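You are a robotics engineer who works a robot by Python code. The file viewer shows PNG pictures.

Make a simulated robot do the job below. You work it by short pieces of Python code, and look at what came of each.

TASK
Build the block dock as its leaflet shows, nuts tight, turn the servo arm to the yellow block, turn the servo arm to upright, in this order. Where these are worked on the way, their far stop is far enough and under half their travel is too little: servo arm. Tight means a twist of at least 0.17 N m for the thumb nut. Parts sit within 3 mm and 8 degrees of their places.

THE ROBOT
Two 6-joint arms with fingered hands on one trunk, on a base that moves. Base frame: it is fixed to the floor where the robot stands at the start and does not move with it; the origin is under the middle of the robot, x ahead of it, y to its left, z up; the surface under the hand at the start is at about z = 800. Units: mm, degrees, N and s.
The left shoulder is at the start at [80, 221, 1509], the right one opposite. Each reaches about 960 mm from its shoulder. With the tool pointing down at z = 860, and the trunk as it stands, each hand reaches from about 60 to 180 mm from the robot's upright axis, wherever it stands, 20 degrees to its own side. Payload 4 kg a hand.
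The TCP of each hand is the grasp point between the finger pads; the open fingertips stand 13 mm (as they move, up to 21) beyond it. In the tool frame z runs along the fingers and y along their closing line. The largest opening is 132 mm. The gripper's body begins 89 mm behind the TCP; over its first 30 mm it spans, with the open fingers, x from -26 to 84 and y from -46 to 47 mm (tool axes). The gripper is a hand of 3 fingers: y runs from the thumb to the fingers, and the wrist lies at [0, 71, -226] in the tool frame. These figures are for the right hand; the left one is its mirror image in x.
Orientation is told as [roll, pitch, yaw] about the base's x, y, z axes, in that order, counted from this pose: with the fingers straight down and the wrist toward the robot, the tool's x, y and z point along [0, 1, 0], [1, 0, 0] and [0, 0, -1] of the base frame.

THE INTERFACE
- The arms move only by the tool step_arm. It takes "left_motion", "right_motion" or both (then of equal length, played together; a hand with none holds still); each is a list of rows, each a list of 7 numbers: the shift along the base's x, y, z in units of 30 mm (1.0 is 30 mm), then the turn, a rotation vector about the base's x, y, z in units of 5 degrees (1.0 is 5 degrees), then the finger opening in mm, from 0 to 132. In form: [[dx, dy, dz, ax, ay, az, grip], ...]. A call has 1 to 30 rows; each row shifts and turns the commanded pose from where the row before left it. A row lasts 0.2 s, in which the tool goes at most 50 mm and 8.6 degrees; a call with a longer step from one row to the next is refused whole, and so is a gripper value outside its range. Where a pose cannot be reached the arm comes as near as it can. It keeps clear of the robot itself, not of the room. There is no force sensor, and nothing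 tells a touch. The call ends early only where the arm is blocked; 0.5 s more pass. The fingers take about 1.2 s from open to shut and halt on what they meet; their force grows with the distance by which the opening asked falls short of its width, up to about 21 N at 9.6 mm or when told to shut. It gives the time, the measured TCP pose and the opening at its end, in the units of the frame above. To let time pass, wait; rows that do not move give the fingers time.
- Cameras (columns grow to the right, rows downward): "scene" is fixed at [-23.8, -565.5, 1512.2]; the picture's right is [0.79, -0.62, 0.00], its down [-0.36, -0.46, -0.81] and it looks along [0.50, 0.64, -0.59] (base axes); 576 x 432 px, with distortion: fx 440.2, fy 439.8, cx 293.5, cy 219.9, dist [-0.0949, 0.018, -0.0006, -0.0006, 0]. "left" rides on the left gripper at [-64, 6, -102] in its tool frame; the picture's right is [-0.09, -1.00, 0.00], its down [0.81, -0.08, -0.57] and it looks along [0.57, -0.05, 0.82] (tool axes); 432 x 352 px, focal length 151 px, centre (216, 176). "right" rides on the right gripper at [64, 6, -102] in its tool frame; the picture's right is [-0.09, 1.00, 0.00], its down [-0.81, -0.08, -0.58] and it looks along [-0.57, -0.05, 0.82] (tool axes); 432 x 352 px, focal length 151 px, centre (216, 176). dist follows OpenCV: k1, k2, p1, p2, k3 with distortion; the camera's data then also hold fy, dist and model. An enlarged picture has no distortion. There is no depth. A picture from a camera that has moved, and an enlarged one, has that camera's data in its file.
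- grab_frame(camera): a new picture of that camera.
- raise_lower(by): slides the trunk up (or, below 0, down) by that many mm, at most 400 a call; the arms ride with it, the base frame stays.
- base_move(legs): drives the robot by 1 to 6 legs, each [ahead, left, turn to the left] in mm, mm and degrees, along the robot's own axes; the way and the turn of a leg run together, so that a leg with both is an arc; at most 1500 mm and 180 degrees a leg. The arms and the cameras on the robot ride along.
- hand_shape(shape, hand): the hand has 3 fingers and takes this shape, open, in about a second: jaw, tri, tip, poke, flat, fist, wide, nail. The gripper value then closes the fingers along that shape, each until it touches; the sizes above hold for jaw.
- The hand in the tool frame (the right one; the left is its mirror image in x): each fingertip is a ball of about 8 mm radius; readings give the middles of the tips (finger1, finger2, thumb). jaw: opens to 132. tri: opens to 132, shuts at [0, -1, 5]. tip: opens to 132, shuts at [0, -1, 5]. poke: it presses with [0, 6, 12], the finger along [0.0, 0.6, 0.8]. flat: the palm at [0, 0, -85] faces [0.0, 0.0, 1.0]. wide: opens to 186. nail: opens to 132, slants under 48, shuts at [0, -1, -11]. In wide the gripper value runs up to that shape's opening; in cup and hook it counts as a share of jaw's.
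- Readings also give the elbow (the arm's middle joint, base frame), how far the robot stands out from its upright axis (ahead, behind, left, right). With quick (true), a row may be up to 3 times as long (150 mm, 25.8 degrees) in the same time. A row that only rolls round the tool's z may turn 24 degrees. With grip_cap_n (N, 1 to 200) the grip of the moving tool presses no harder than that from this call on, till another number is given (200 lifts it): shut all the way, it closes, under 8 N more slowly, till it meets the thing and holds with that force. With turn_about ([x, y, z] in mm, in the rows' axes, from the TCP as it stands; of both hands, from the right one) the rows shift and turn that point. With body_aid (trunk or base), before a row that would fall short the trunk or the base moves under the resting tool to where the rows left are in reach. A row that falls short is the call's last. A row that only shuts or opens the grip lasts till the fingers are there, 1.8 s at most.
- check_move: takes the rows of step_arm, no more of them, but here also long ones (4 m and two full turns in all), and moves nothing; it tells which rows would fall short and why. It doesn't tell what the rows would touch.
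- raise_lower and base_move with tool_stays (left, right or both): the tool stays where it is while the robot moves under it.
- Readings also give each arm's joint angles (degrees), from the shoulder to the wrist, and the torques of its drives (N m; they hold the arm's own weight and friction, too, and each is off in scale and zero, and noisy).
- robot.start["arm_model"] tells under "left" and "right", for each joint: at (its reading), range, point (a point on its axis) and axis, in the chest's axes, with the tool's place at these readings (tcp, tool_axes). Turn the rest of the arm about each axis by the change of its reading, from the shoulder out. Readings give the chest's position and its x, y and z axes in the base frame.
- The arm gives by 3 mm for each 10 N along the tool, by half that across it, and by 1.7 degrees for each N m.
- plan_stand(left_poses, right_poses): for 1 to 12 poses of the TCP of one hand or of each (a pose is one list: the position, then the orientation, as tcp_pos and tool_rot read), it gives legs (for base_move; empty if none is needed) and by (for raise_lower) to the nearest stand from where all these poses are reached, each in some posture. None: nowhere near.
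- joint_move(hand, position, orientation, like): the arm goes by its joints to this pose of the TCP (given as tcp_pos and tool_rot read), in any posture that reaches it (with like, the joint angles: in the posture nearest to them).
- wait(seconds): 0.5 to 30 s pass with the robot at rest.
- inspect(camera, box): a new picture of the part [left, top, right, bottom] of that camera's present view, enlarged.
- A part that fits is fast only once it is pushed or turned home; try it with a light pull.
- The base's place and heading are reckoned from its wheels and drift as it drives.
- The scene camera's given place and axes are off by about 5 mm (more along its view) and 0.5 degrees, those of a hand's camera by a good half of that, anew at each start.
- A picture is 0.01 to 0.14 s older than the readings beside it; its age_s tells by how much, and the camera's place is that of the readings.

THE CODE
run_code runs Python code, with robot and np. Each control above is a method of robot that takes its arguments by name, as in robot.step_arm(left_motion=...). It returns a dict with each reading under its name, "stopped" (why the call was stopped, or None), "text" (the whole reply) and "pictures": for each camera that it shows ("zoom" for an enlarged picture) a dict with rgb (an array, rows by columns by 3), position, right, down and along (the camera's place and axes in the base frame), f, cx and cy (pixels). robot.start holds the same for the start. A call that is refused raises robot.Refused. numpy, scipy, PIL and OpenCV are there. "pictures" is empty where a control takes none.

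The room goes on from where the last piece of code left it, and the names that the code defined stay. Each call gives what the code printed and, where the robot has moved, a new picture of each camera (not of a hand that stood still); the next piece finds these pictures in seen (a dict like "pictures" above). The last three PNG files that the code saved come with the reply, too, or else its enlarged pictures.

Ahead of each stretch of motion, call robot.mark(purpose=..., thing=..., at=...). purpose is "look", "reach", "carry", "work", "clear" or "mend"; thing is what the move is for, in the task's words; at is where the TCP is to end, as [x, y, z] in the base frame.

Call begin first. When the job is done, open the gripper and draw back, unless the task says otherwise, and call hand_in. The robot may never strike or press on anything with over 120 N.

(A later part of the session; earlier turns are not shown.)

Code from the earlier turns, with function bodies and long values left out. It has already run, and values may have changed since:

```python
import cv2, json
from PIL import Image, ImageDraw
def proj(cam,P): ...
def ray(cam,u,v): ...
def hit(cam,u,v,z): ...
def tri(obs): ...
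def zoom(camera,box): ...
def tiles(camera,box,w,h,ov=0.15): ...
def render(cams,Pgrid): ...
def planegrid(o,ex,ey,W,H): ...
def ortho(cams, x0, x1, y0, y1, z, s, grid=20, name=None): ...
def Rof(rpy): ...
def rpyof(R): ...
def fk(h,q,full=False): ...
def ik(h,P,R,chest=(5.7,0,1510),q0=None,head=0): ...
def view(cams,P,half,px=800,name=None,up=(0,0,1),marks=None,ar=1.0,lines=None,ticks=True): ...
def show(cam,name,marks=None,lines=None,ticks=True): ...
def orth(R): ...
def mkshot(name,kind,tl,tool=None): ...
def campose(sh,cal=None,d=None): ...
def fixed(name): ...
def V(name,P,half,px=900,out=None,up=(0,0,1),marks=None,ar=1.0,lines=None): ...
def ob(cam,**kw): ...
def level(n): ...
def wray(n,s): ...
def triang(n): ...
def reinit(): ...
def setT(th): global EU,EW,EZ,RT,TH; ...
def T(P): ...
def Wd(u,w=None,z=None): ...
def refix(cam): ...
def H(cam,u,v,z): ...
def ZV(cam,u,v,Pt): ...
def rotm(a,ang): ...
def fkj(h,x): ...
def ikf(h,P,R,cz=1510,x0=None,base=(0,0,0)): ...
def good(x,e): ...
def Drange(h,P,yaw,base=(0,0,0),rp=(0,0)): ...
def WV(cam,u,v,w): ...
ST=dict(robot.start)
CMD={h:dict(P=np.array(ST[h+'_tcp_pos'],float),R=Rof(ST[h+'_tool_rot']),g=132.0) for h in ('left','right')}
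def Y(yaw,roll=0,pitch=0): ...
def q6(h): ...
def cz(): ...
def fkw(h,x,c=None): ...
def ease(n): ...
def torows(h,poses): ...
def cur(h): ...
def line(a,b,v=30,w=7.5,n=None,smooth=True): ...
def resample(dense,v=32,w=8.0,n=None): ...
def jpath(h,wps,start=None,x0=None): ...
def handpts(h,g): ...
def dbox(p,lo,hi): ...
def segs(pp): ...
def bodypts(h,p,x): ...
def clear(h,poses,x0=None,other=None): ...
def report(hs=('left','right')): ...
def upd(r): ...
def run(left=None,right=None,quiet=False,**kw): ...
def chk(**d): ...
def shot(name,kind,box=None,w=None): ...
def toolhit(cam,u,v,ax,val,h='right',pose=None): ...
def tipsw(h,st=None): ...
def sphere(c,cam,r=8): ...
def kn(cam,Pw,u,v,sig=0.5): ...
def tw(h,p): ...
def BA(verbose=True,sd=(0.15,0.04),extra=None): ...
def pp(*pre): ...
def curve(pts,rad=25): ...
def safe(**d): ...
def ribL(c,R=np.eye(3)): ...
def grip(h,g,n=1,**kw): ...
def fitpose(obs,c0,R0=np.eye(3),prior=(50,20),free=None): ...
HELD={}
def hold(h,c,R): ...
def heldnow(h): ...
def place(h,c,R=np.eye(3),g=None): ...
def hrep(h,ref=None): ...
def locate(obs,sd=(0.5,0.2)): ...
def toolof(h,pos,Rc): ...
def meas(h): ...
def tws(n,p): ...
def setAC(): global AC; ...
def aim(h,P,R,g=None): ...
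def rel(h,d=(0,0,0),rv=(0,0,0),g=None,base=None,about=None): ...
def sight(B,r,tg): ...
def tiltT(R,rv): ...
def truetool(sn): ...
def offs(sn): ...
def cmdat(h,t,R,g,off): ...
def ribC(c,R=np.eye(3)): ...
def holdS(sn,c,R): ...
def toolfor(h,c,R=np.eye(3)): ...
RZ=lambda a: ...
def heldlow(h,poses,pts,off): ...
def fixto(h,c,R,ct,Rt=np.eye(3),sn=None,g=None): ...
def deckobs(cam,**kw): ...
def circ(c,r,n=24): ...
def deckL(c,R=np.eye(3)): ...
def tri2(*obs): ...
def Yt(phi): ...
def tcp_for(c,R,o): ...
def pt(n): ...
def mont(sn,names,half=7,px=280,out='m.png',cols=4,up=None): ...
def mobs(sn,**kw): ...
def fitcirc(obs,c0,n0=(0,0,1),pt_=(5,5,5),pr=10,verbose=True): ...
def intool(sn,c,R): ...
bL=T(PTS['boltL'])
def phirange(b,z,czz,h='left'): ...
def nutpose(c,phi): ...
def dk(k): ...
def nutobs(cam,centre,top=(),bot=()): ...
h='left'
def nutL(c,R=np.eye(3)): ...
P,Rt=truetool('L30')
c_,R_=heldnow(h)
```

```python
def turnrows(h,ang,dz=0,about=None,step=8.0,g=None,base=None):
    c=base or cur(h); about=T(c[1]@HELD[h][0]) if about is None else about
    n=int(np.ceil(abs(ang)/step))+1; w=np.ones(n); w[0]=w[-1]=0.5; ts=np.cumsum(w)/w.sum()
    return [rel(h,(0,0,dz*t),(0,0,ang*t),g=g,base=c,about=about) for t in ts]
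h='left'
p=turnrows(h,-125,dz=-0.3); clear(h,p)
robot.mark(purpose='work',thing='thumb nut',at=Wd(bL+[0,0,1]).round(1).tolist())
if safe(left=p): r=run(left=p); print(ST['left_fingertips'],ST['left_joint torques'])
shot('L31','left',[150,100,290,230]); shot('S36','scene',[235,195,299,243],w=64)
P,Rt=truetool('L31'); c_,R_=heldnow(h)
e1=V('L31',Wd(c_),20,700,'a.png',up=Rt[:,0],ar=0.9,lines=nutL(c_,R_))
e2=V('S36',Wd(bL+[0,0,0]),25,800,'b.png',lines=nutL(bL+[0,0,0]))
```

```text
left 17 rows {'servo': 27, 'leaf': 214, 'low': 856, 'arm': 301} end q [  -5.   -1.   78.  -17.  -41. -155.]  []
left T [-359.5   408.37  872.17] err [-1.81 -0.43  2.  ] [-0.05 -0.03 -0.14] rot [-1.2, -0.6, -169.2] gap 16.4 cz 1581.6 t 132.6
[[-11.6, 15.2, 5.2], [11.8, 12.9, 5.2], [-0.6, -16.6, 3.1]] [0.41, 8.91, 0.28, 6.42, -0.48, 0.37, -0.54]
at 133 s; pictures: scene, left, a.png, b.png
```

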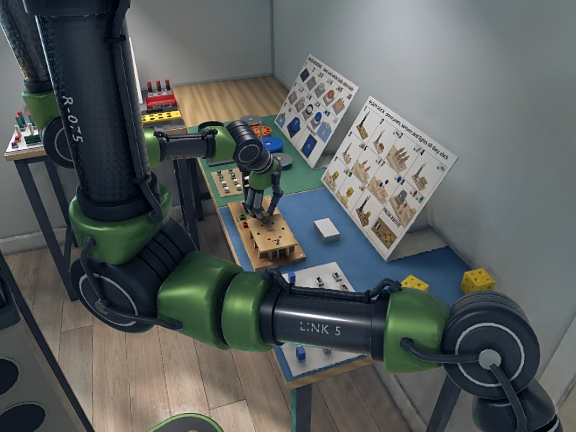

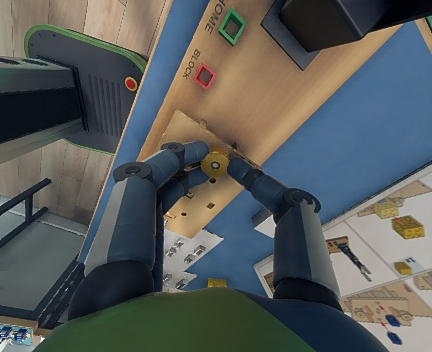

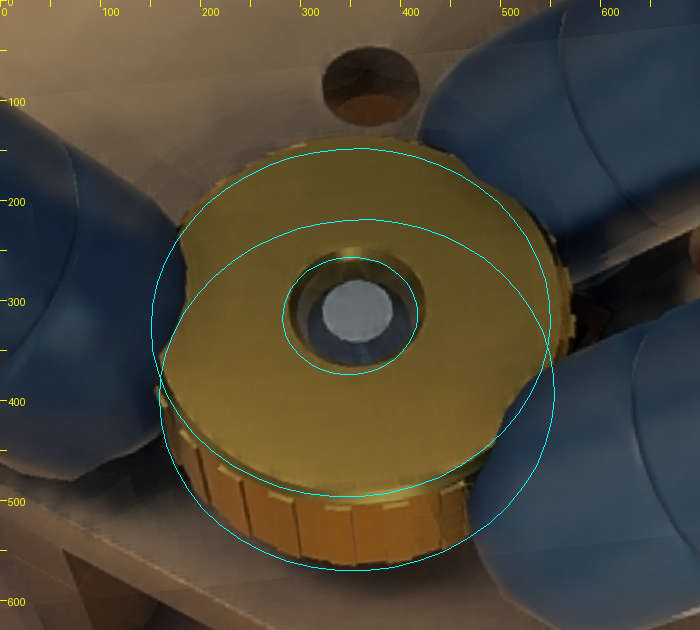

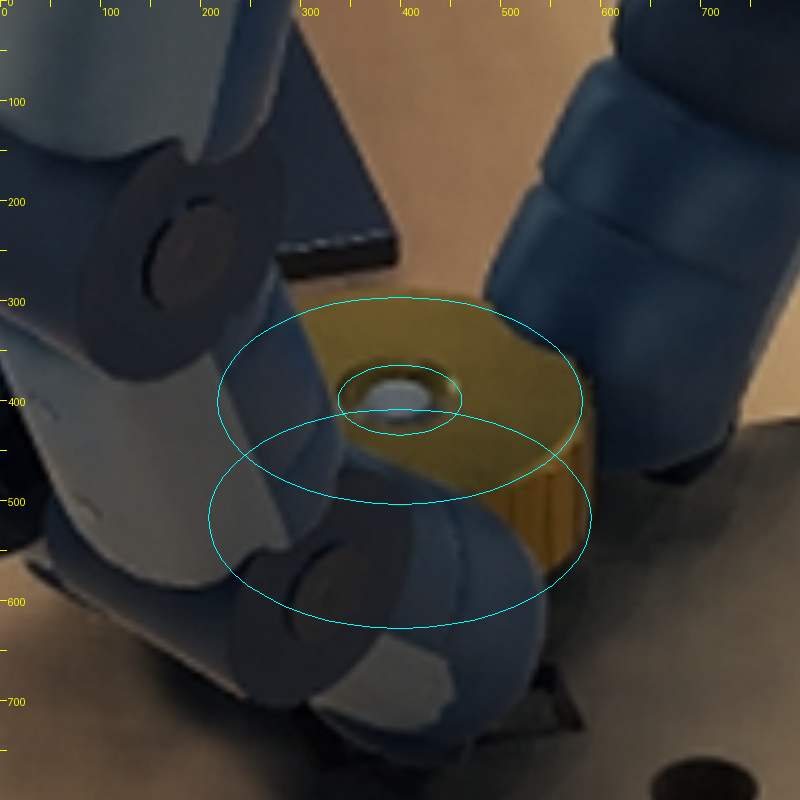

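```python
h='left'
def roll(h,a0,a1,P,g,step=14.):
    n=int(np.ceil(abs(a1-a0)/step))+1; w=np.ones(n); w[0]=w[-1]=0.5; ts=np.cumsum(w)/w.sum()
    return [(P.copy(),Yt(a0+(a1-a0)*t),float(g)) for t in ts]
c=cur(h); print(T(c[0])-bL)
OFFb=np.array([-1.2,-1.5,1.5])
Pb=Wd(bL+[0,0,3.4]-OFFb)     # tips about 2.5 mm under the nut's top
Pu=Pb+[0,0,2]
p=[(c[0],c[1],40.),(Pu,Yt(-150),40.)]+roll(h,-150,20,Pu,40)
xs=clear(h,p); print(np.round(xs[-3:]))
if safe(left=p): r=run(left=p); print(ST['left_fingertips'],ST['left_joint torques'])
shot('L32','left',[100,60,330,260]); shot('S37','scene',[235,195,299,243],w=64)
P,Rt=truetool('L32')
e1=V('L32',P+Rt@[0,0,4],25,800,'a.png',up=Rt[:,0],ar=0.9)
e2=V('S37',Wd(bL+[0,0,0]),25,800,'b.png',lines=nutL(bL+[0,0,0]))
```

```text
[ 0.86139268  3.40930184 -0.40355661]
left 16 rows {'servo': 26, 'leaf': 202, 'low': 856, 'arm': 300} end q [  -2.   23.   47.    2. -110.    3.]  []
[[  -4.   23.   48.  -10. -109.  -14.]
 [  -3.   23.   47.   -2. -110.   -3.]
 [  -2.   23.   47.    2. -110.    3.]]
left T [-359.11  405.14  875.24] err [-1.76 -1.75  0.76] [-0.02  0.07 -0.23] rot [0.1, -0.1, 0.8] gap 42.0 cz 1582.0 t 137.2
[[-11.7, 27.9, 4.9], [12.1, 29.2, 4.4], [-0.2, -29.1, 1.9]] [-0.15, 18.7, 0.15, 6.38, -0.06, -0.63, -0.35]
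at 137 s; pictures: scene, left, a.png, b.png
```

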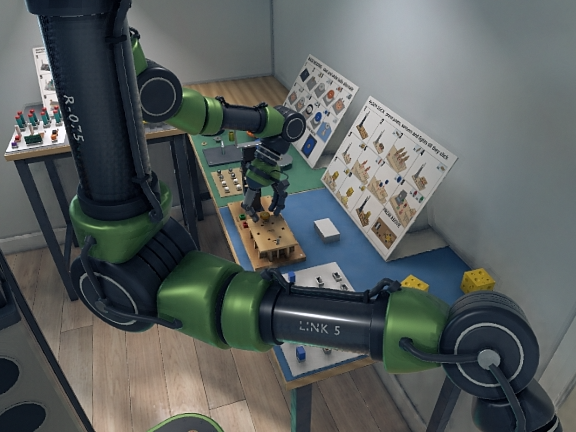

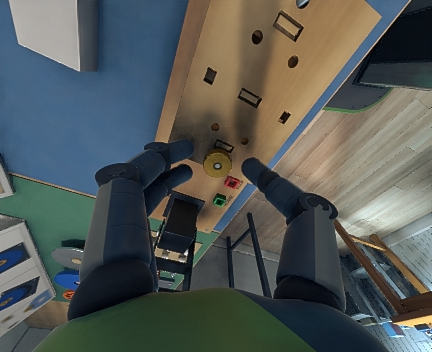

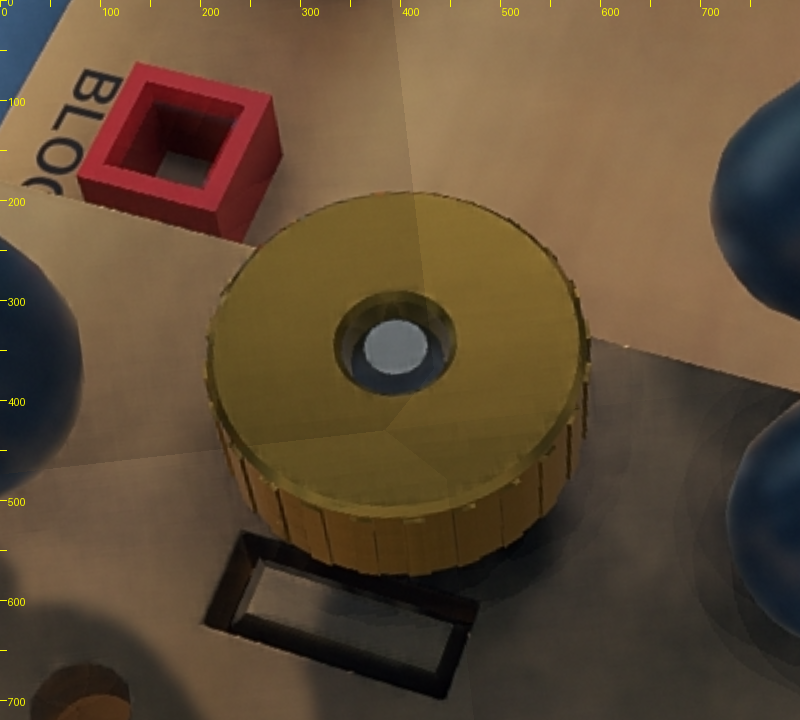

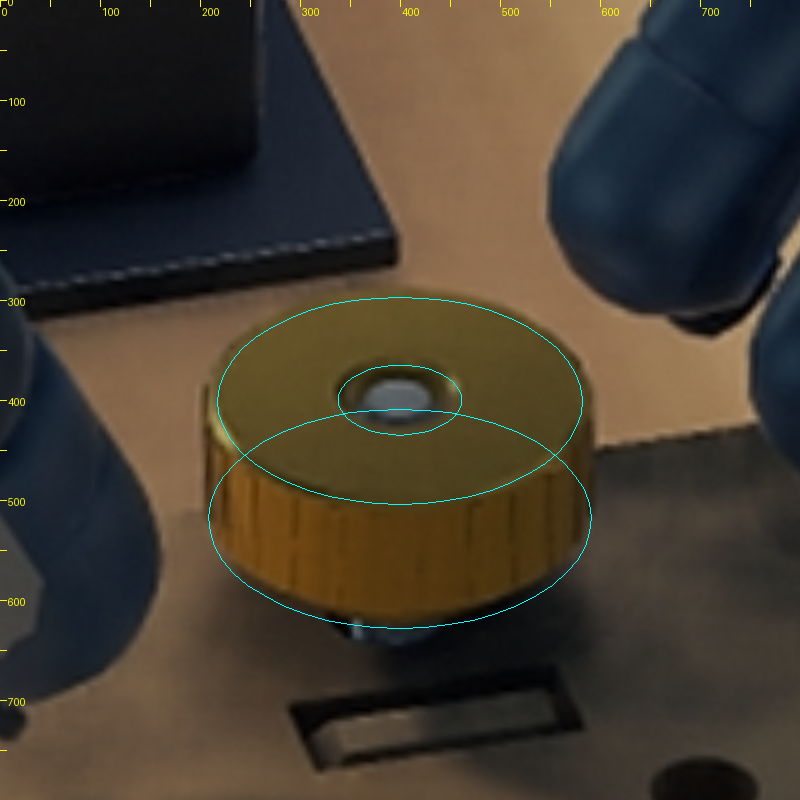

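```python
o=nutobs(e1,(395,343),[(400,193),(395,507),(214,360),(579,350),(270,245),(530,235),(270,465),(520,468)],[(400,575),(310,555),(490,553)])
c,R=fitcirc(o,bL+[0,0,0.5],pr=0.5); intool('L32',c,R)
P,Rt=truetool('L32'); tcp=T(P)-(c-(bL+[0,0,0.55])); print('true tcp-bolt',(tcp-bL).round(2),'off',(tcp-T(CMD['left']['P'])).round(2))
h='left'
Pb=Pu+[0,0,-1.2]
def look_nut(n,b,z):
    shot('L%d'%n,'left',[170,115,265,205]); shot('S%d'%(n+100),'scene',[235,195,299,243] if b is bL else [250,215,314,263],w=64)
    P,Rt=truetool('L%d'%n)
    e1=V('L%d'%n,P+Rt@[0,0,4],20,600,None,up=Rt[:,0]); e2=V('S%d'%(n+100),Wd(b),20,600,None)
    im=Image.new('RGB',(1200,600)); im.paste(show(e1,None),(0,0)); im.paste(show(e2,None,lines=nutL(b+[0,0,z])[:2]),(600,0)); im.save('n.png'); return e1,e2
p=[(Pb,Yt(20),40.),(Pb,Yt(20),0.)]+roll(h,20,-152,Pb,0,step=12)
if safe(left=p): r=run(left=p,grip_cap_n=10); print(ST['left_fingertips'],ST['left_joint torques'])
e1,e2=look_nut(33,bL,0)
```

```text
centre [-360.2   404.54  871.33] tilt [-0.2  0.9] sd [0.15 0.09 0.31 0.46 0.4 ] rms 1.61
in tool [ 1.22 -0.2   3.91] axis [-0.8 -0.1]
true tcp-bolt [1.09 0.6  4.46] off [-0.11 -0.9   0.56]
left T [-359.65  404.97  873.89] err [-2.31 -1.92  0.61] [ 0.02  0.2  -0.4 ] rot [-0.2, 0.2, -171.4] gap 15.9 cz 1582.1 t 142.4
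[[-12.6, 12.2, 4.9], [12.0, 14.3, 3.5], [0.5, -18.2, 4.2]] [-0.97, 9.1, 0.51, 7.87, 0.18, 0.48, -0.27]
at 142 s; pictures: scene, left, n.png
```

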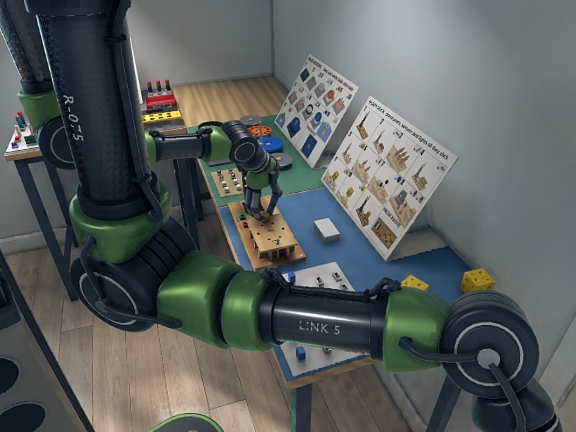

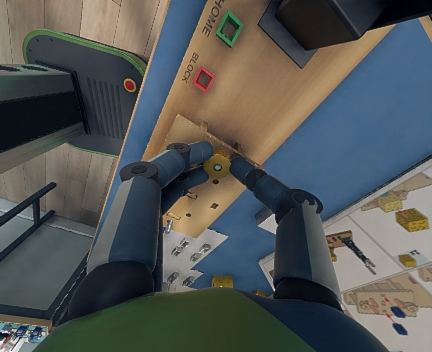

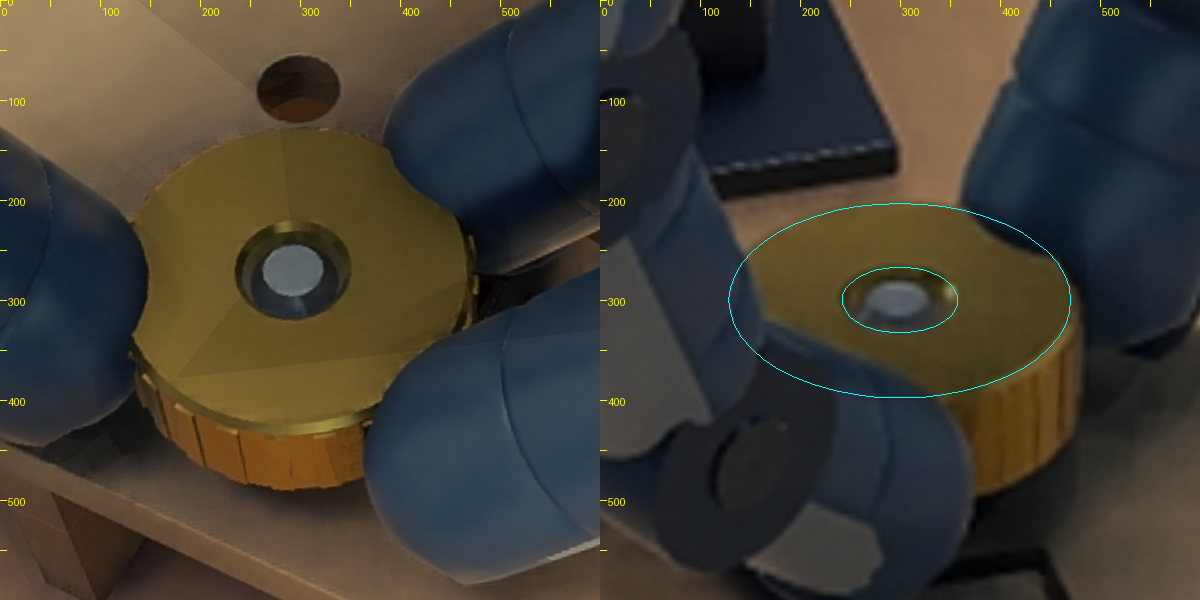

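```python
h='left'
Pb=Pb+Wd([0.25,0.1,0])
def back(P,a0,a1): return roll(h,a0,a1,P,40,step=14.5)
c=cur(h)
p=[(c[0],c[1],40.)]+back(c[0],-152,20); r=run(left=p,quiet=True)
for k in range(4):
    Pb=Pb+[0,0,-0.5 if k else -0.7]
    p=[(Pb,Yt(20),40.),(Pb,Yt(20),0.)]+roll(h,20,-152,Pb,0,step=13.3)+[(Pb,Yt(-152),40.)]+back(Pb,-152,20)
    r=run(left=p); print(len(p),ST['left_joint torques'])
    if r.get('stopped'): break
e1,e2=look_nut(34,bL,-1.8)
```

```text
left T [-358.12  406.06  873.52] err [-1.03 -0.93  0.94] [ 0.1   0.1  -0.08] rot [0.0, -0.1, 0.8] gap 40.3 cz 1582.2 t 154.8
30 [0.22, 17.41, 0.21, 6.65, -0.01, -0.43, -0.39]
left T [-359.74  404.58  872.94] err [-2.65 -2.41  0.86] [-0.03 -0.13 -0.32] rot [0.1, 0.0, 0.8] gap 40.9 cz 1582.2 t 162.9
30 [-0.61, 17.13, 0.26, 6.18, -0.05, -0.6, -0.37]
left T [-359.54  406.57  872.79] err [-2.44 -0.42  1.21] [-0.04  0.01 -0.46] rot [0.1, -0.1, 0.6] gap 41.0 cz 1582.2 t 171.3
30 [0.04, 18.29, 0.25, 5.94, -0.02, -0.44, -0.39]
left T [-359.01  405.81  871.63] err [-1.91 -1.18  0.55] [-0.13  0.01 -0.42] rot [0.2, 0.0, 0.7] gap 39.9 cz 1582.2 t 179.4
30 [0.29, 18.79, 0.16, 6.1, 0.01, -0.62, -0.37]
at 179 s; pictures: scene, left, n.png
```

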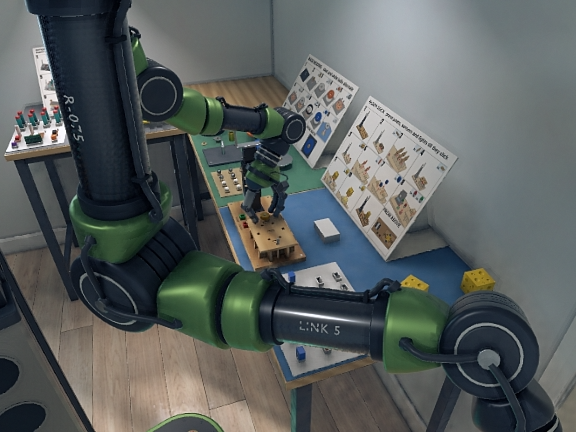

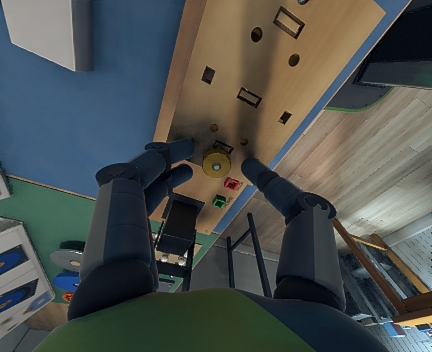

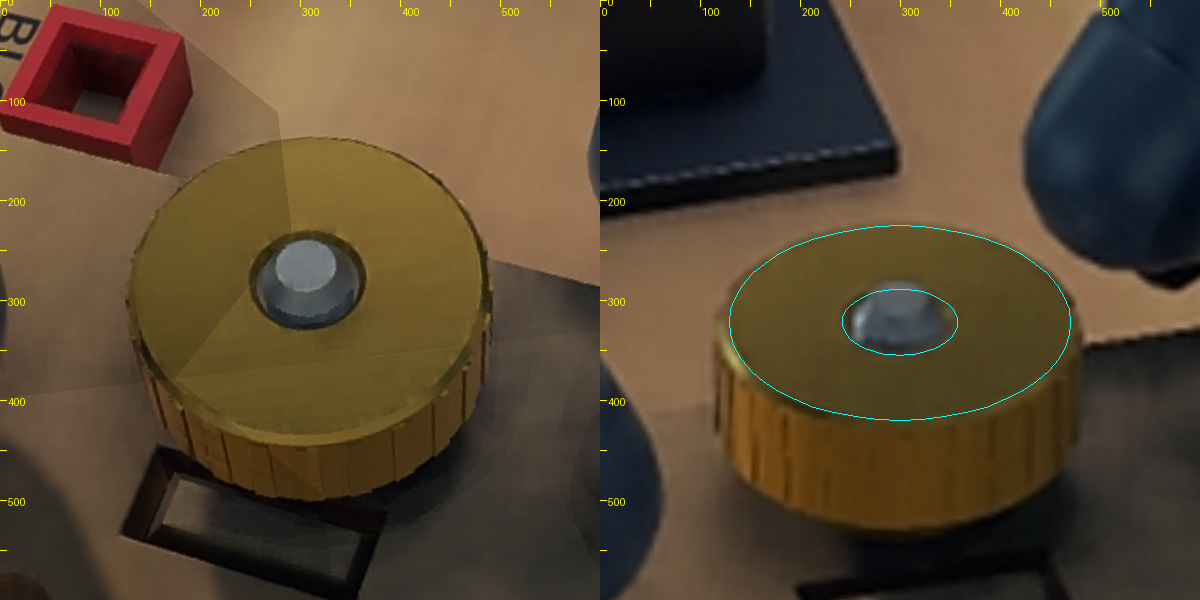

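```python
def knurl(sn,out=None):
    """unrolled side of the nut as the hand camera sees it, in tool angle; returns picture and phase"""
    P,Rt=truetool(sn); c=V(sn,P+Rt@[0,0,4],20,600,None,up=Rt[:,0])
    g=c['rgb'].astype(float); return c
Pb=Pb+[0,0,-0.4]
p=[(Pb,Yt(20),40.),(Pb,Yt(20),0.)]+roll(h,20,-152,Pb,0,step=13.3)+[(Pb,Yt(-152),40.)]+back(Pb,-152,20)
r=run(left=p)
r=grip(h,0); print(ST['left_fingertips'],ST['left_joint torques'])
a1,a2=look_nut(35,bL,-2.3)
r=run(left=roll(h,20,-152,Pb,0,step=12)); print(ST['left_fingertips'],ST['left_joint torques'])
b1_,b2_=look_nut(36,bL,-2.8)
im=Image.new('RGB',(1200,600)); im.paste(show(a1,None),(0,0)); im.paste(show(b1_,None),(600,0)); im.save('k.png')
```

```text
left T [-359.38  406.55  872.16] err [-2.29 -0.44  1.48] [-0.2  -0.19 -0.47] rot [0.0, 0.0, 0.6] gap 40.2 cz 1582.2 t 187.9
left T [-358.69  406.26  871.17] err [-1.59 -0.73  0.49] [ 0.02 -0.28 -0.64] rot [-0.3, 0.1, 0.3] gap 18.1 cz 1582.2 t 189.7
[[-11.6, 13.3, 3.9], [11.9, 14.3, 4.8], [0.0, -19.5, 3.2]] [0.0, 18.02, 0.53, 6.11, -0.18, -0.67, -0.28]
left T [-358.98  405.14  871.88] err [-1.89 -1.85  1.2 ] [-0.13  0.   -0.59] rot [0.0, -0.2, -171.5] gap 16.2 cz 1581.6 t 193.6
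[[-11.6, 13.3, 3.9], [11.6, 12.6, 5.0], [0.4, -19.4, 3.9]] [-0.08, 10.03, 0.41, 8.86, -0.12, 0.69, -0.43]
at 194 s; pictures: scene, left, n.png, k.png
```

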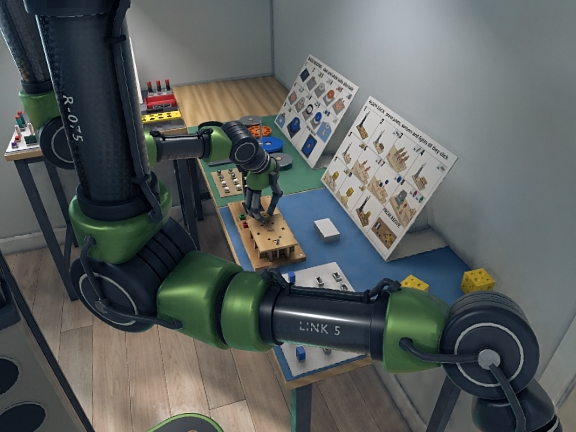

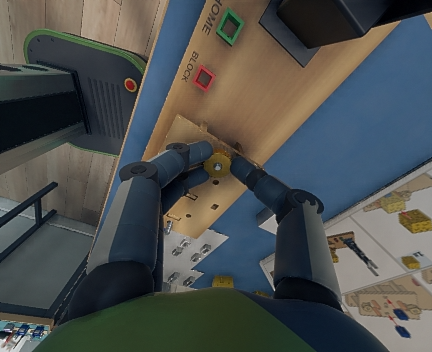

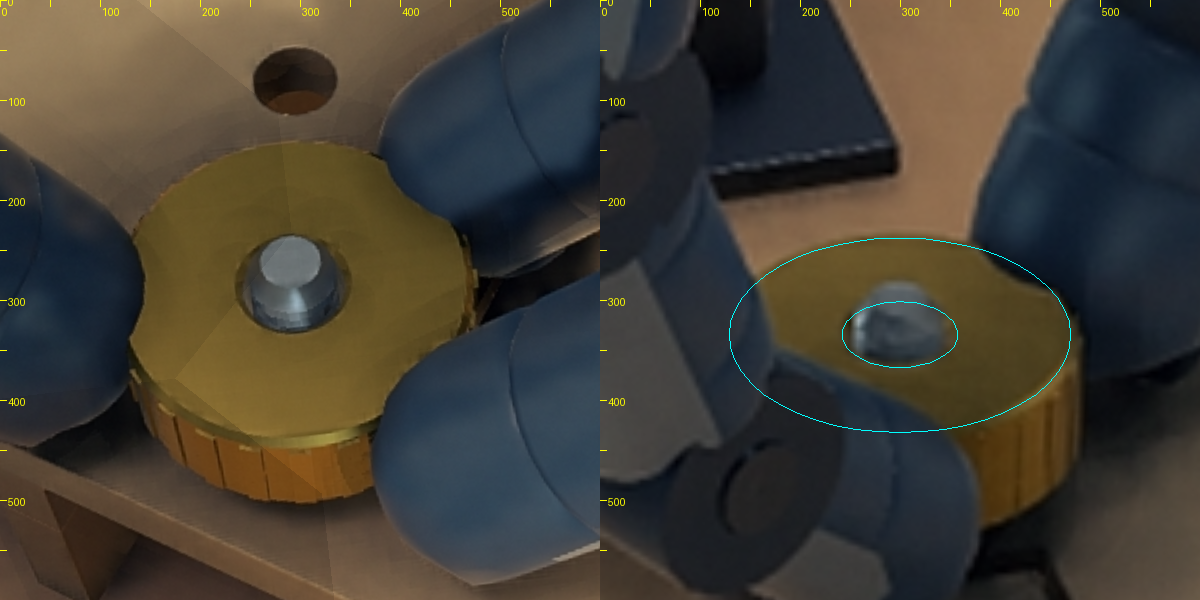

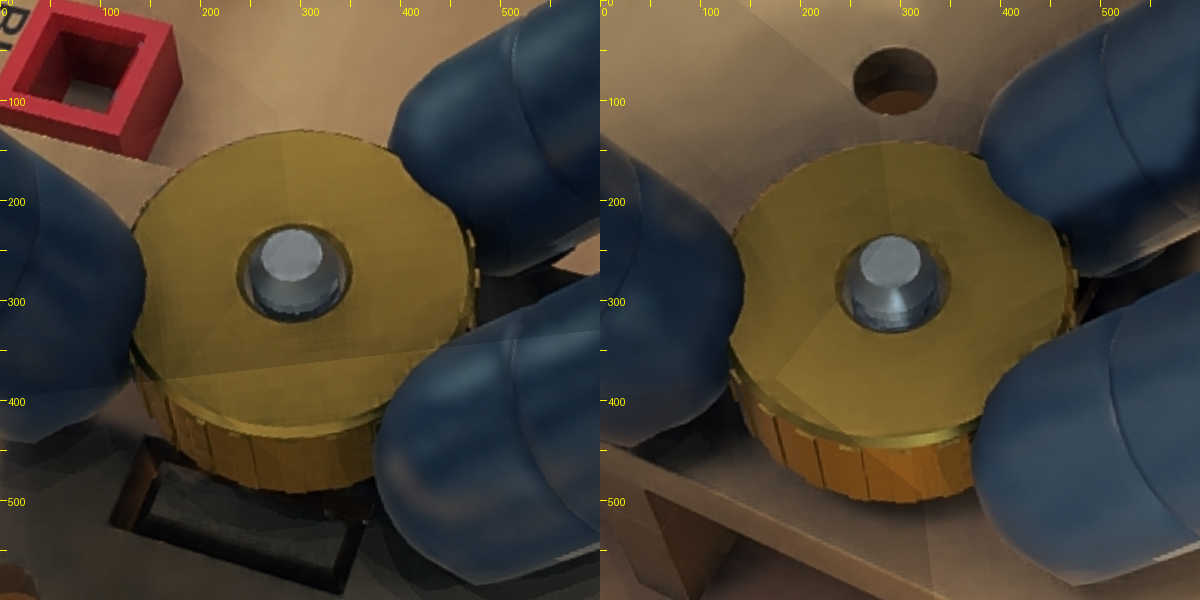

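```python
def knurl(cam,uv,ztop,out=None,span=(-42,22)):
    """phase (deg, table frame) of the knurl; uv = the hole's centre in the view"""
    c=H(cam,*uv,ztop); sn=cam['shot']; cp=T(fixed(sn)[0]['position']); a0=np.degrees(np.arctan2(cp[1]-c[1],cp[0]-c[0]))
    ang=np.radians(a0+np.arange(span[0],span[1],0.1)); zs=np.arange(-1.0,-8.5,-0.1)
    G=np.stack([c[0]+12.15*np.cos(ang)[None]+0*zs[:,None],c[1]+12.15*np.sin(ang)[None]+0*zs[:,None],ztop+zs[:,None]+0*ang[None]],-1)@RT.T
    im=render(fixed(sn),G); s=im[15:65].astype(float).sum(-1).mean(0); s=s-cv2.GaussianBlur(s[None],(0,0),15)[0]
    s=np.minimum(s,0); best=[(abs((s*np.exp(-1j*k*ang)).sum()),k) for k in range(20,32)]
    ph=np.degrees(np.angle((-s*np.exp(1j*24*ang)).sum()))/24%15
    from scipy.signal import find_peaks
    pk,_=find_peaks(-s,distance=60,height=2)
    print('phase %.1f'%ph,'lines',(np.degrees(ang[pk])%15).round(1),np.diff(np.degrees(ang[pk])).round(1))
    return im
i1=knurl(a1,(294,272),bL[2]-2.3); i2=knurl(b1_,(293,283),bL[2]-2.7)
Image.fromarray(np.vstack([i1,i2])).resize((1280,450)).save('k.png')
```

```text
phase 5.4 lines [ 5.5 12.   5.7 13.3  5.8 14.2 12.3] [ 6.5  8.7  7.6  7.5  8.4 13.1]
phase 3.2 lines [ 2.3  2.4 10.3  2.9 11.8  6.7] [15.1  7.9  7.6  8.9  9.9]
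at 194 s; pictures: k.png
```

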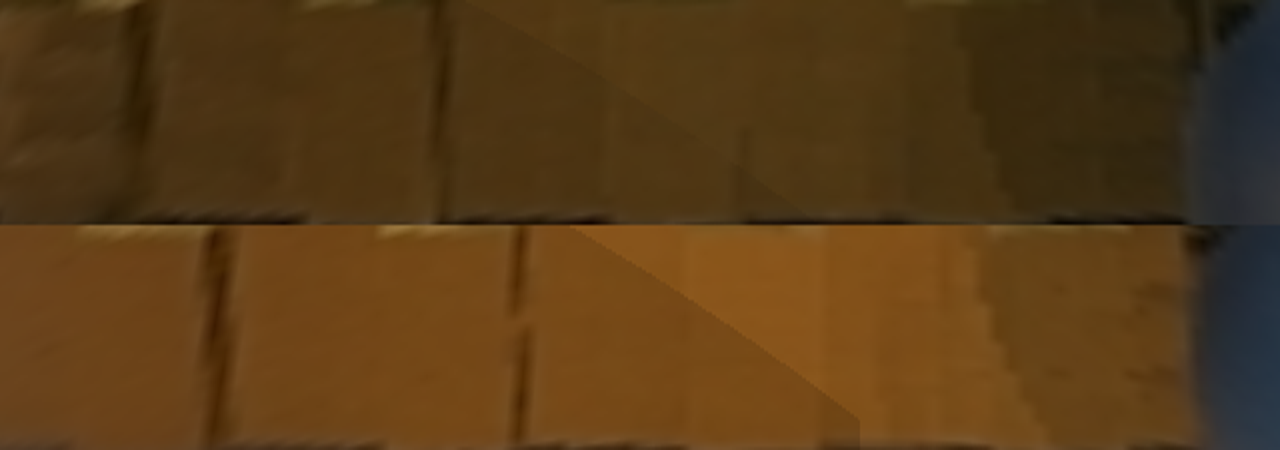

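```python
h='left'
def nutcentre(cam,ztop,b):
    """hole centre in the view, from the nut's outline colour"""
    return None
def phase_now(n,b,ztop,uv=(294,280)):
    shot('L%d'%n,'left',[170,115,265,205]); P,Rt=truetool('L%d'%n); e=V('L%d'%n,P+Rt@[0,0,4],20,600,None,up=Rt[:,0])
    # centre from the bolt's flat top (bright grey disc)
    im=e['rgb'].astype(int); sub=im[200:330,230:360]; grey=(np.abs(sub[...,0]-sub[...,2])<35)&(sub[...,2]>=sub[...,0]-8)
    v=sub.sum(-1)*grey; thr=0.85*np.percentile(v[grey],80); m=cv2.morphologyEx((v>thr).astype(np.uint8),cv2.MORPH_OPEN,np.ones((15,15),np.uint8))
    ys,xs=np.nonzero(m); uvb=(xs.mean()+230,ys.mean()+200)
    cb=H(e,*uvb,P[2]-(0)+(b[2]-871.8)); uvn=proj(refix(e),Wd(cb+[0,0,ztop-b[2]]))[0]
    print('bolt px',np.round(uvb),'yaw',round(rpyof(Rt)[2],1),end=' ')
    return e,knurl(e,uvn,cb[2]+ztop-b[2],span=(-42,-8))
c=cur(h)
r=run(left=[(c[0],c[1],40.)]+back(Pb,-152,20)+[(Pb,Yt(20),0.)],grip_cap_n=14)
ims=[];es=[]
e,i=phase_now(37,bL,bL[2]-2.8); ims.append(i); es.append(e)
r=run(left=roll(h,20,-32.5,Pb,0,step=10)); print(ST['left_fingertips'],ST['left_joint torques'])
e,i=phase_now(38,bL,bL[2]-2.8); ims.append(i); es.append(e)
Image.fromarray(np.hstack([e['rgb'] for e in es])).save('n.png')
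```

```text
left T [-358.85  405.94  871.77] err [-1.75 -1.06  1.09] [-0.16 -0.07 -0.57] rot [0.1, 0.0, 0.3] gap 16.3 cz 1582.4 t 199.0
bolt px [267. 265.] yaw 0.5 phase 2.4 lines [ 2.3  2.5 11.2  2.7] [15.2  8.7  6.5]
left T [-359.1   406.93  871.47] err [-2.01 -0.06  0.79] [ 0.22 -0.1  -0.38] rot [-0.1, -0.2, -52.0] gap 15.6 cz 1581.8 t 201.0
[[-12.9, 11.9, 5.2], [12.6, 12.2, 4.9], [0.2, -18.7, 3.3]] [0.47, 14.14, 0.45, 5.94, -0.94, -1.11, -0.42]
bolt px [280. 262.] yaw -51.9 phase 10.9 lines [10.9 11.1  4.1] [15.2  8. ]
at 201 s; pictures: scene, left, n.png
```

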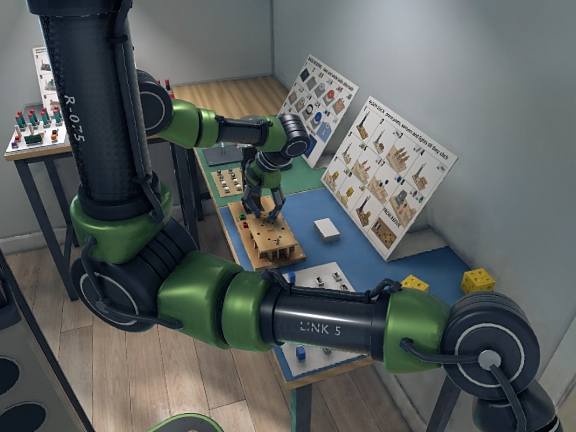

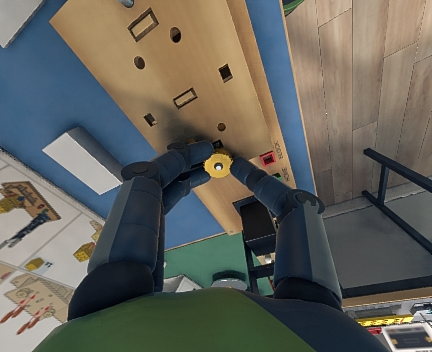

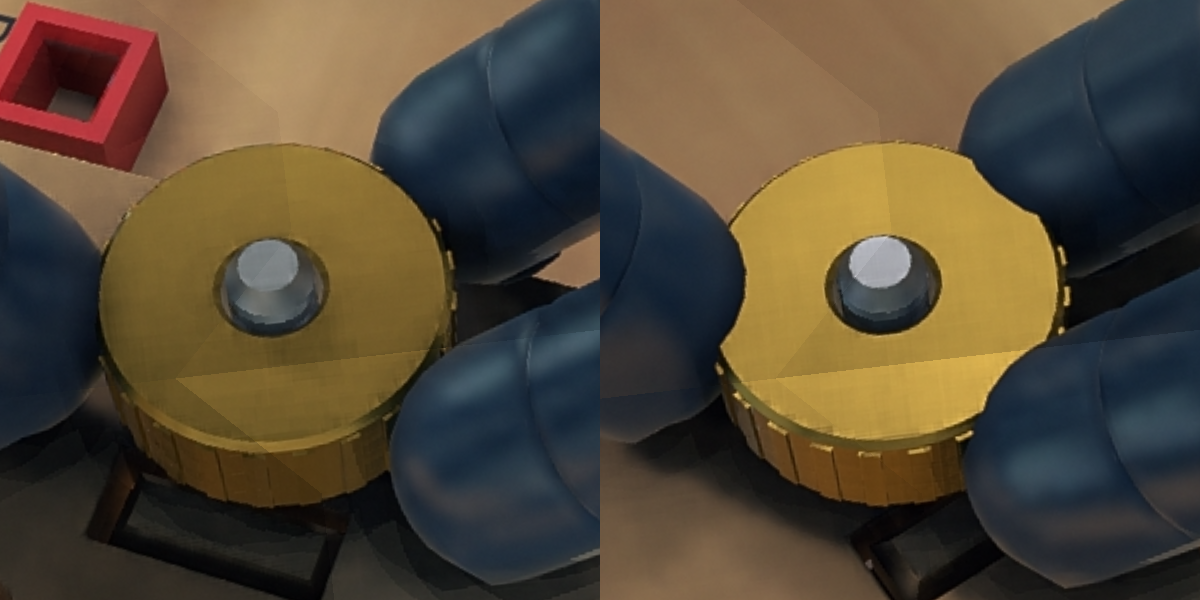

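```python
r=run(left=roll(h,-32.5,-85,Pb,0,step=10)); print(ST['left_fingertips'],ST['left_joint torques'])
e,i=phase_now(39,bL,bL[2]-2.9); es=[e]
Image.fromarray(np.hstack([e['rgb'] for e in es])).save('n.png')
```

```text
left T [-358.47  406.04  872.11] err [-1.38 -0.96  1.43] [-0.34  0.09 -0.44] rot [-0.5, 0.1, -104.4] gap 16.2 cz 1581.8 t 202.8
[[-12.9, 11.9, 5.2], [12.6, 12.2, 4.9], [0.2, -18.7, 3.3]] [0.34, 11.73, 0.23, 8.13, -1.34, -0.83, -0.63]
bolt px [278. 260.] yaw -104.4 phase 3.7 lines [ 3.6  3.8 11.7] [15.2  7.9]
at 203 s; pictures: scene, left, n.png
```

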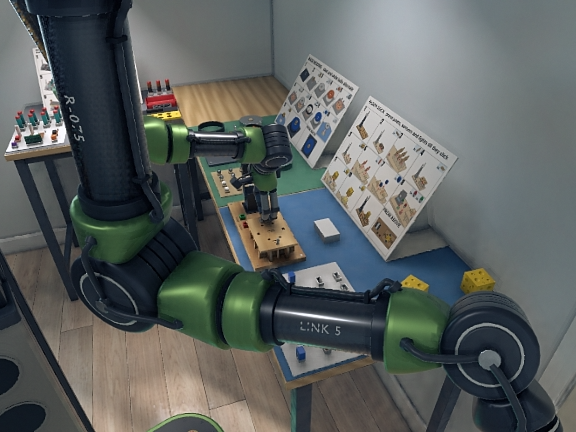

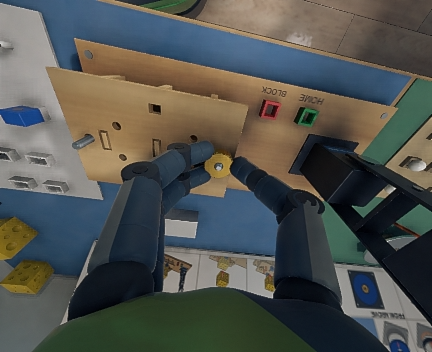

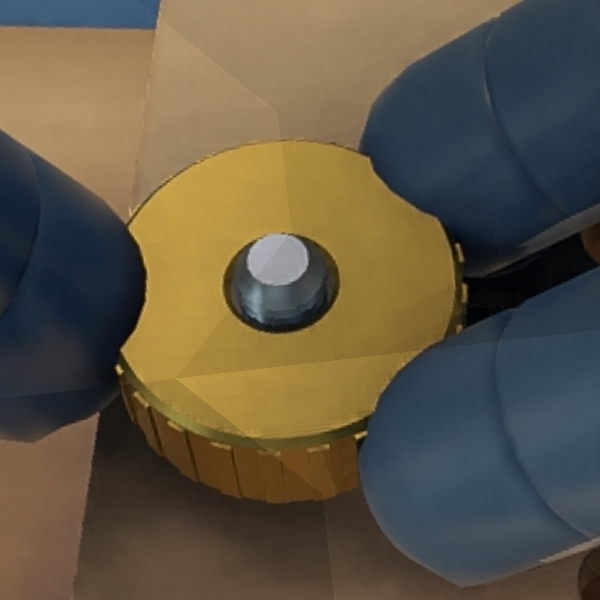

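```python
r=run(left=roll(h,-85,-152,Pb,0,step=10)); print(ST['left_fingertips'],ST['left_joint torques'])
e,i=phase_now(40,bL,bL[2]-3.0); print('if following',(3.7-67)%15)
e1,e2=look_nut(41,bL,-2.9)
```

```text
left T [-358.6   404.62  870.57] err [-1.51 -2.37 -0.11] [-0.21 -0.04 -0.46] rot [0.0, -0.2, -171.5] gap 15.4 cz 1581.1 t 205.0
[[-11.7, 10.5, 5.1], [12.6, 12.2, 4.9], [0.8, -18.7, 3.9]] [0.89, 12.18, 0.71, 9.43, -0.54, 1.31, -0.53]
bolt px [273. 269.] yaw -171.4 phase 14.5 lines [14.4  6.  14.4  7.1] [6.6 8.4 7.7]
if following 11.700000000000003
at 205 s; pictures: scene, left, n.png
```

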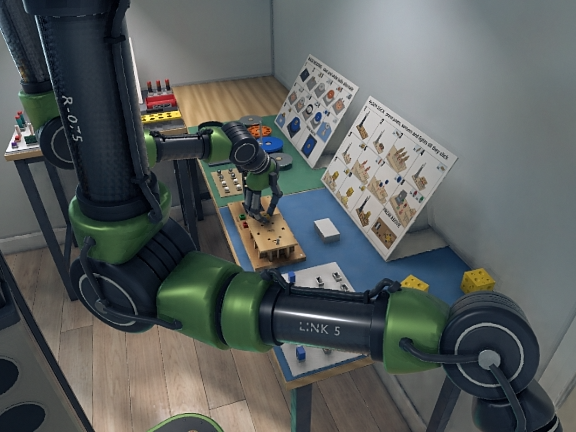

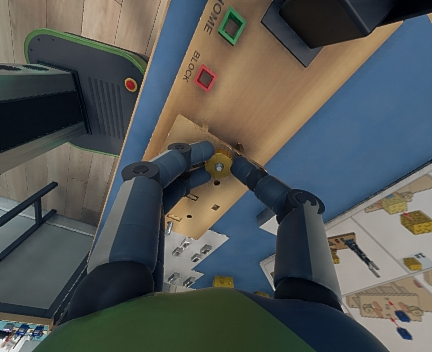

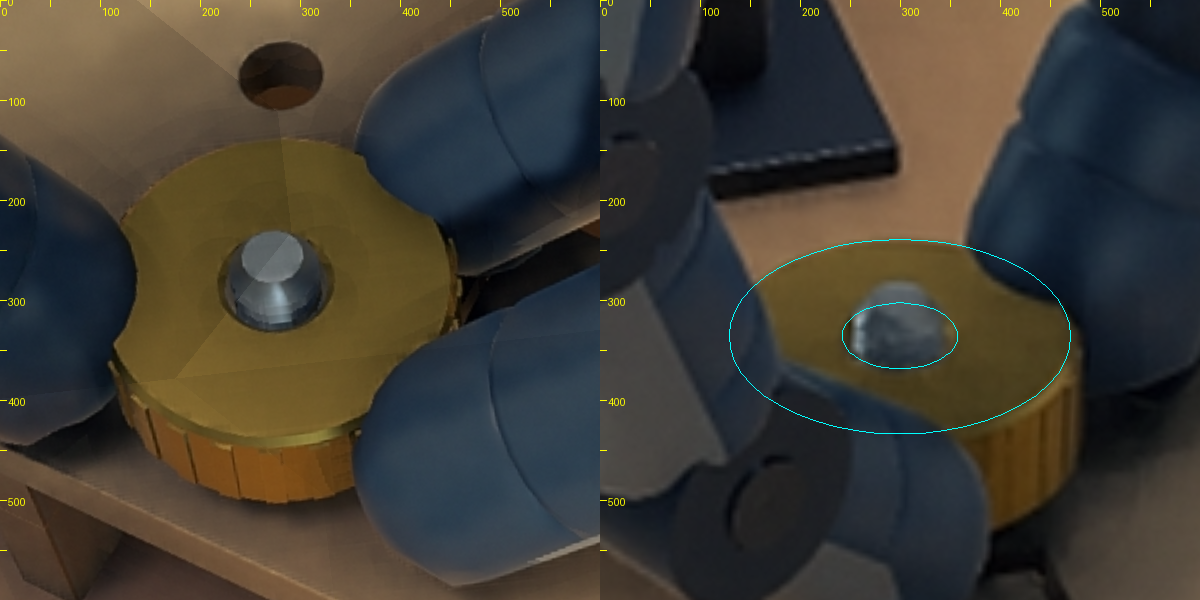

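```python
def phase_now(n,b,ztop,save=True):
    shot('L%d'%n,'left',[170,115,265,205]); P,Rt=truetool('L%d'%n); e=V('L%d'%n,P+Rt@[0,0,4],20,600,None,up=Rt[:,0])
    im=e['rgb'].astype(int); yel=((im[...,0]-im[...,2])>25).astype(np.uint8)
    m=(1-yel)[190:370,200:380].astype(np.uint8); m=cv2.morphologyEx(m,cv2.MORPH_OPEN,np.ones((7,7),np.uint8))
    nl,lab,st,cen=cv2.connectedComponentsWithStats(m); k=1+np.argmax(st[1:,4]); x,y,w_,h_=st[k,:4]
    uvn=(200+x+w_/2, 190+y+h_-42)      # bolt's foot in the hole
    print('nut px',np.round(uvn),'yaw',round(rpyof(Rt)[2],1),end=' ')
    knurl(e,uvn,P[2]-3.8,span=(-42,-8))
    return e
c=cur(h)
r=run(left=[(c[0],c[1],40.)]+back(Pb,-152,-40)+[(Pb,Yt(-40),0.)]*3,grip_cap_n=21)
es=[phase_now(42,bL,0)]
r=run(left=roll(h,-40,-77.5,Pb,0,step=7)); print(ST['left_fingertips'],ST['left_joint torques'])
es.append(phase_now(43,bL,0))
Image.fromarray(np.hstack([e['rgb'] for e in es])).save('n.png')
```

```text
left T [-359.44  404.76  872.18] err [-2.34 -2.23  1.5 ] [-0.18 -0.07 -0.62] rot [-0.2, 0.1, -59.4] gap 17.1 cz 1582.0 t 210.2
nut px [304. 288.] yaw -59.6 phase 13.9 lines [13.9  6.2 13.9  6.7 13.8] [7.3 7.7 7.8 7.1]
left T [-359.76  407.17  871.36] err [-2.66  0.18  0.68] [-0.24  0.17 -0.42] rot [-0.1, 0.1, -96.8] gap 16.3 cz 1582.0 t 212.1
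[[-12.6, 13.1, 3.4], [12.6, 11.3, 4.7], [-0.1, -16.9, 2.9]] [-1.5, 12.93, 0.81, 7.8, -0.47, -0.36, -0.62]
nut px [304. 304.] yaw -96.9 phase 3.2 lines [10.3  3.  10.6  3.1] [7.7 7.6 7.5]
at 212 s; pictures: scene, left, n.png
```

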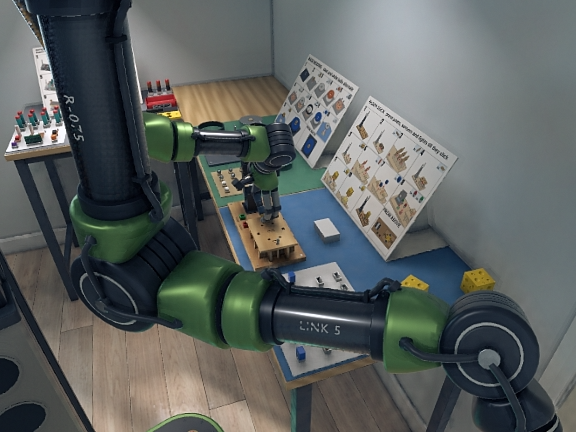

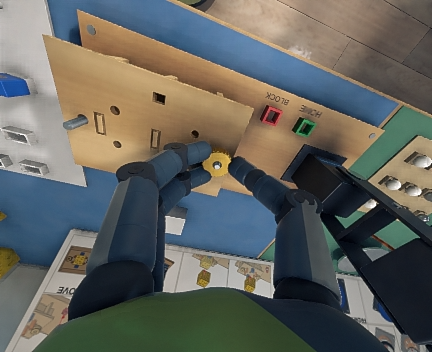

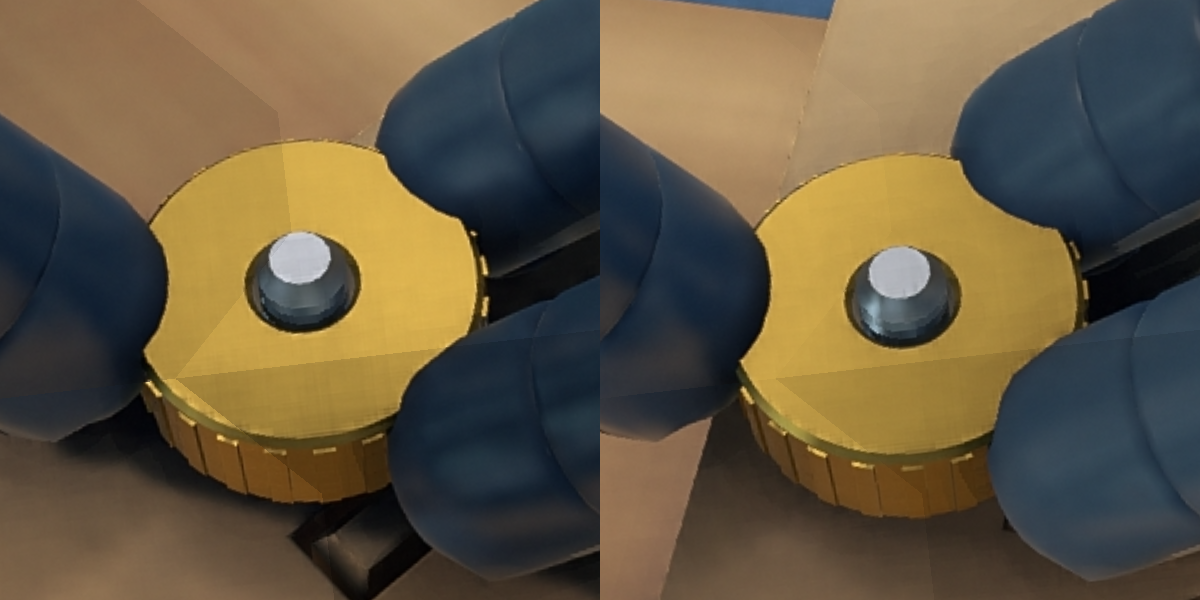

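```python
r=run(left=roll(h,-77.5,-97.5,Pb,0,step=7)); print(ST['left_fingertips'],ST['left_joint torques'])
es=[phase_now(44,bL,0)]
Image.fromarray(np.hstack([e['rgb'] for e in es])).save('n.png')
```

```text
left T [-358.7   407.47  870.05] err [-1.6   0.48 -0.63] [ 0.18  0.14 -0.12] rot [0.1, 0.1, -116.6] gap 15.8 cz 1582.1 t 213.4
[[-12.2, 15.0, 4.4], [12.0, 10.3, 3.7], [-0.1, -16.9, 2.9]] [-0.22, 9.85, 0.32, 7.51, -0.46, -0.52, -0.7]
nut px [307. 322.] yaw -116.6 phase 8.2 lines [8.2 0.4 8.  0.5] [7.2 7.6 7.5]
at 213 s; pictures: scene, left, n.png
```

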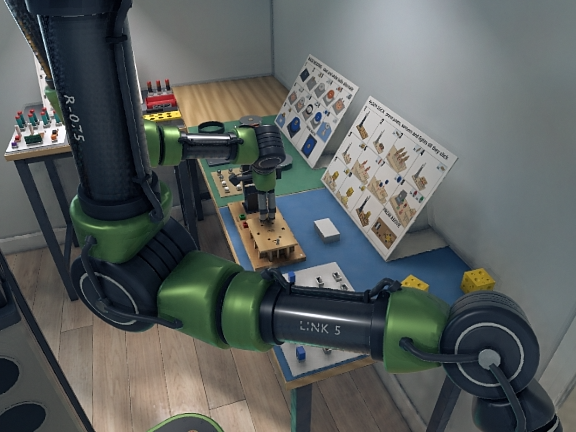

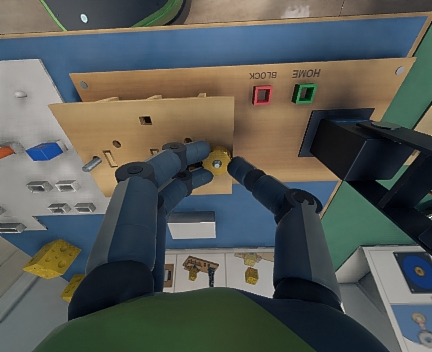

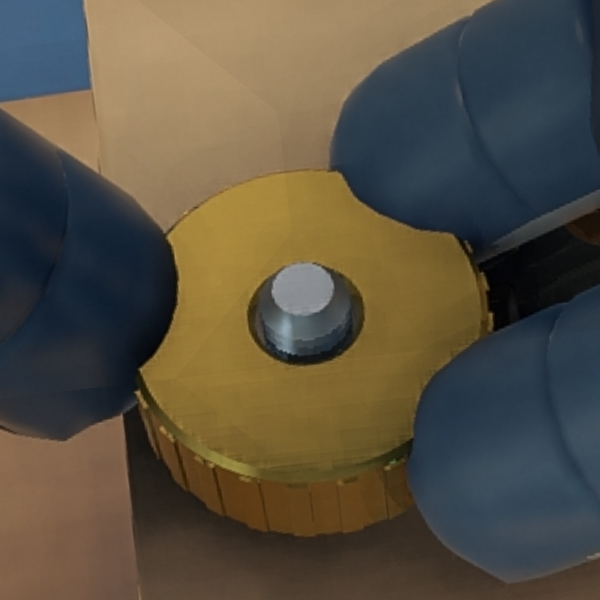

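```python
import inspect as _i
print(CMD)
print(Pb, T(Pb))
```

```text
{'left': {'P': array([500.97205526, 205.39325453, 870.67981377]), 'R': array([[ 0.89516389, -0.44573715,  0.        ],
       [-0.44573715, -0.89516389,  0.        ],
       [ 0.        ,  0.        , -1.        ]]), 'g': 0.0}, 'right': {'P': array([ 274.47741364, -592.27744833, 1017.81740287]), 'R': array([[-0.84810718,  0.45860101,  0.2653287 ],
       [ 0.42369769,  0.88772883, -0.18004942],
       [-0.31811078, -0.04028205, -0.94719739]]), 'g': np.float64(18.0)}}
[500.97205526 205.39325453 870.67981377] [-357.0942638   406.9927222   870.67981377]
at 213 s; pictures: none, as the robot has not moved
```

```python
e=phase_now(45,bL,0); show(e,'p.png')
e1,e2=look_nut(46,bL,-3.1)
```

```text
nut px [307. 322.] yaw -116.6 phase 8.2 lines [8.1 0.4 8.  0.5] [7.3 7.6 7.5]
at 213 s; pictures: p.png, n.png
```

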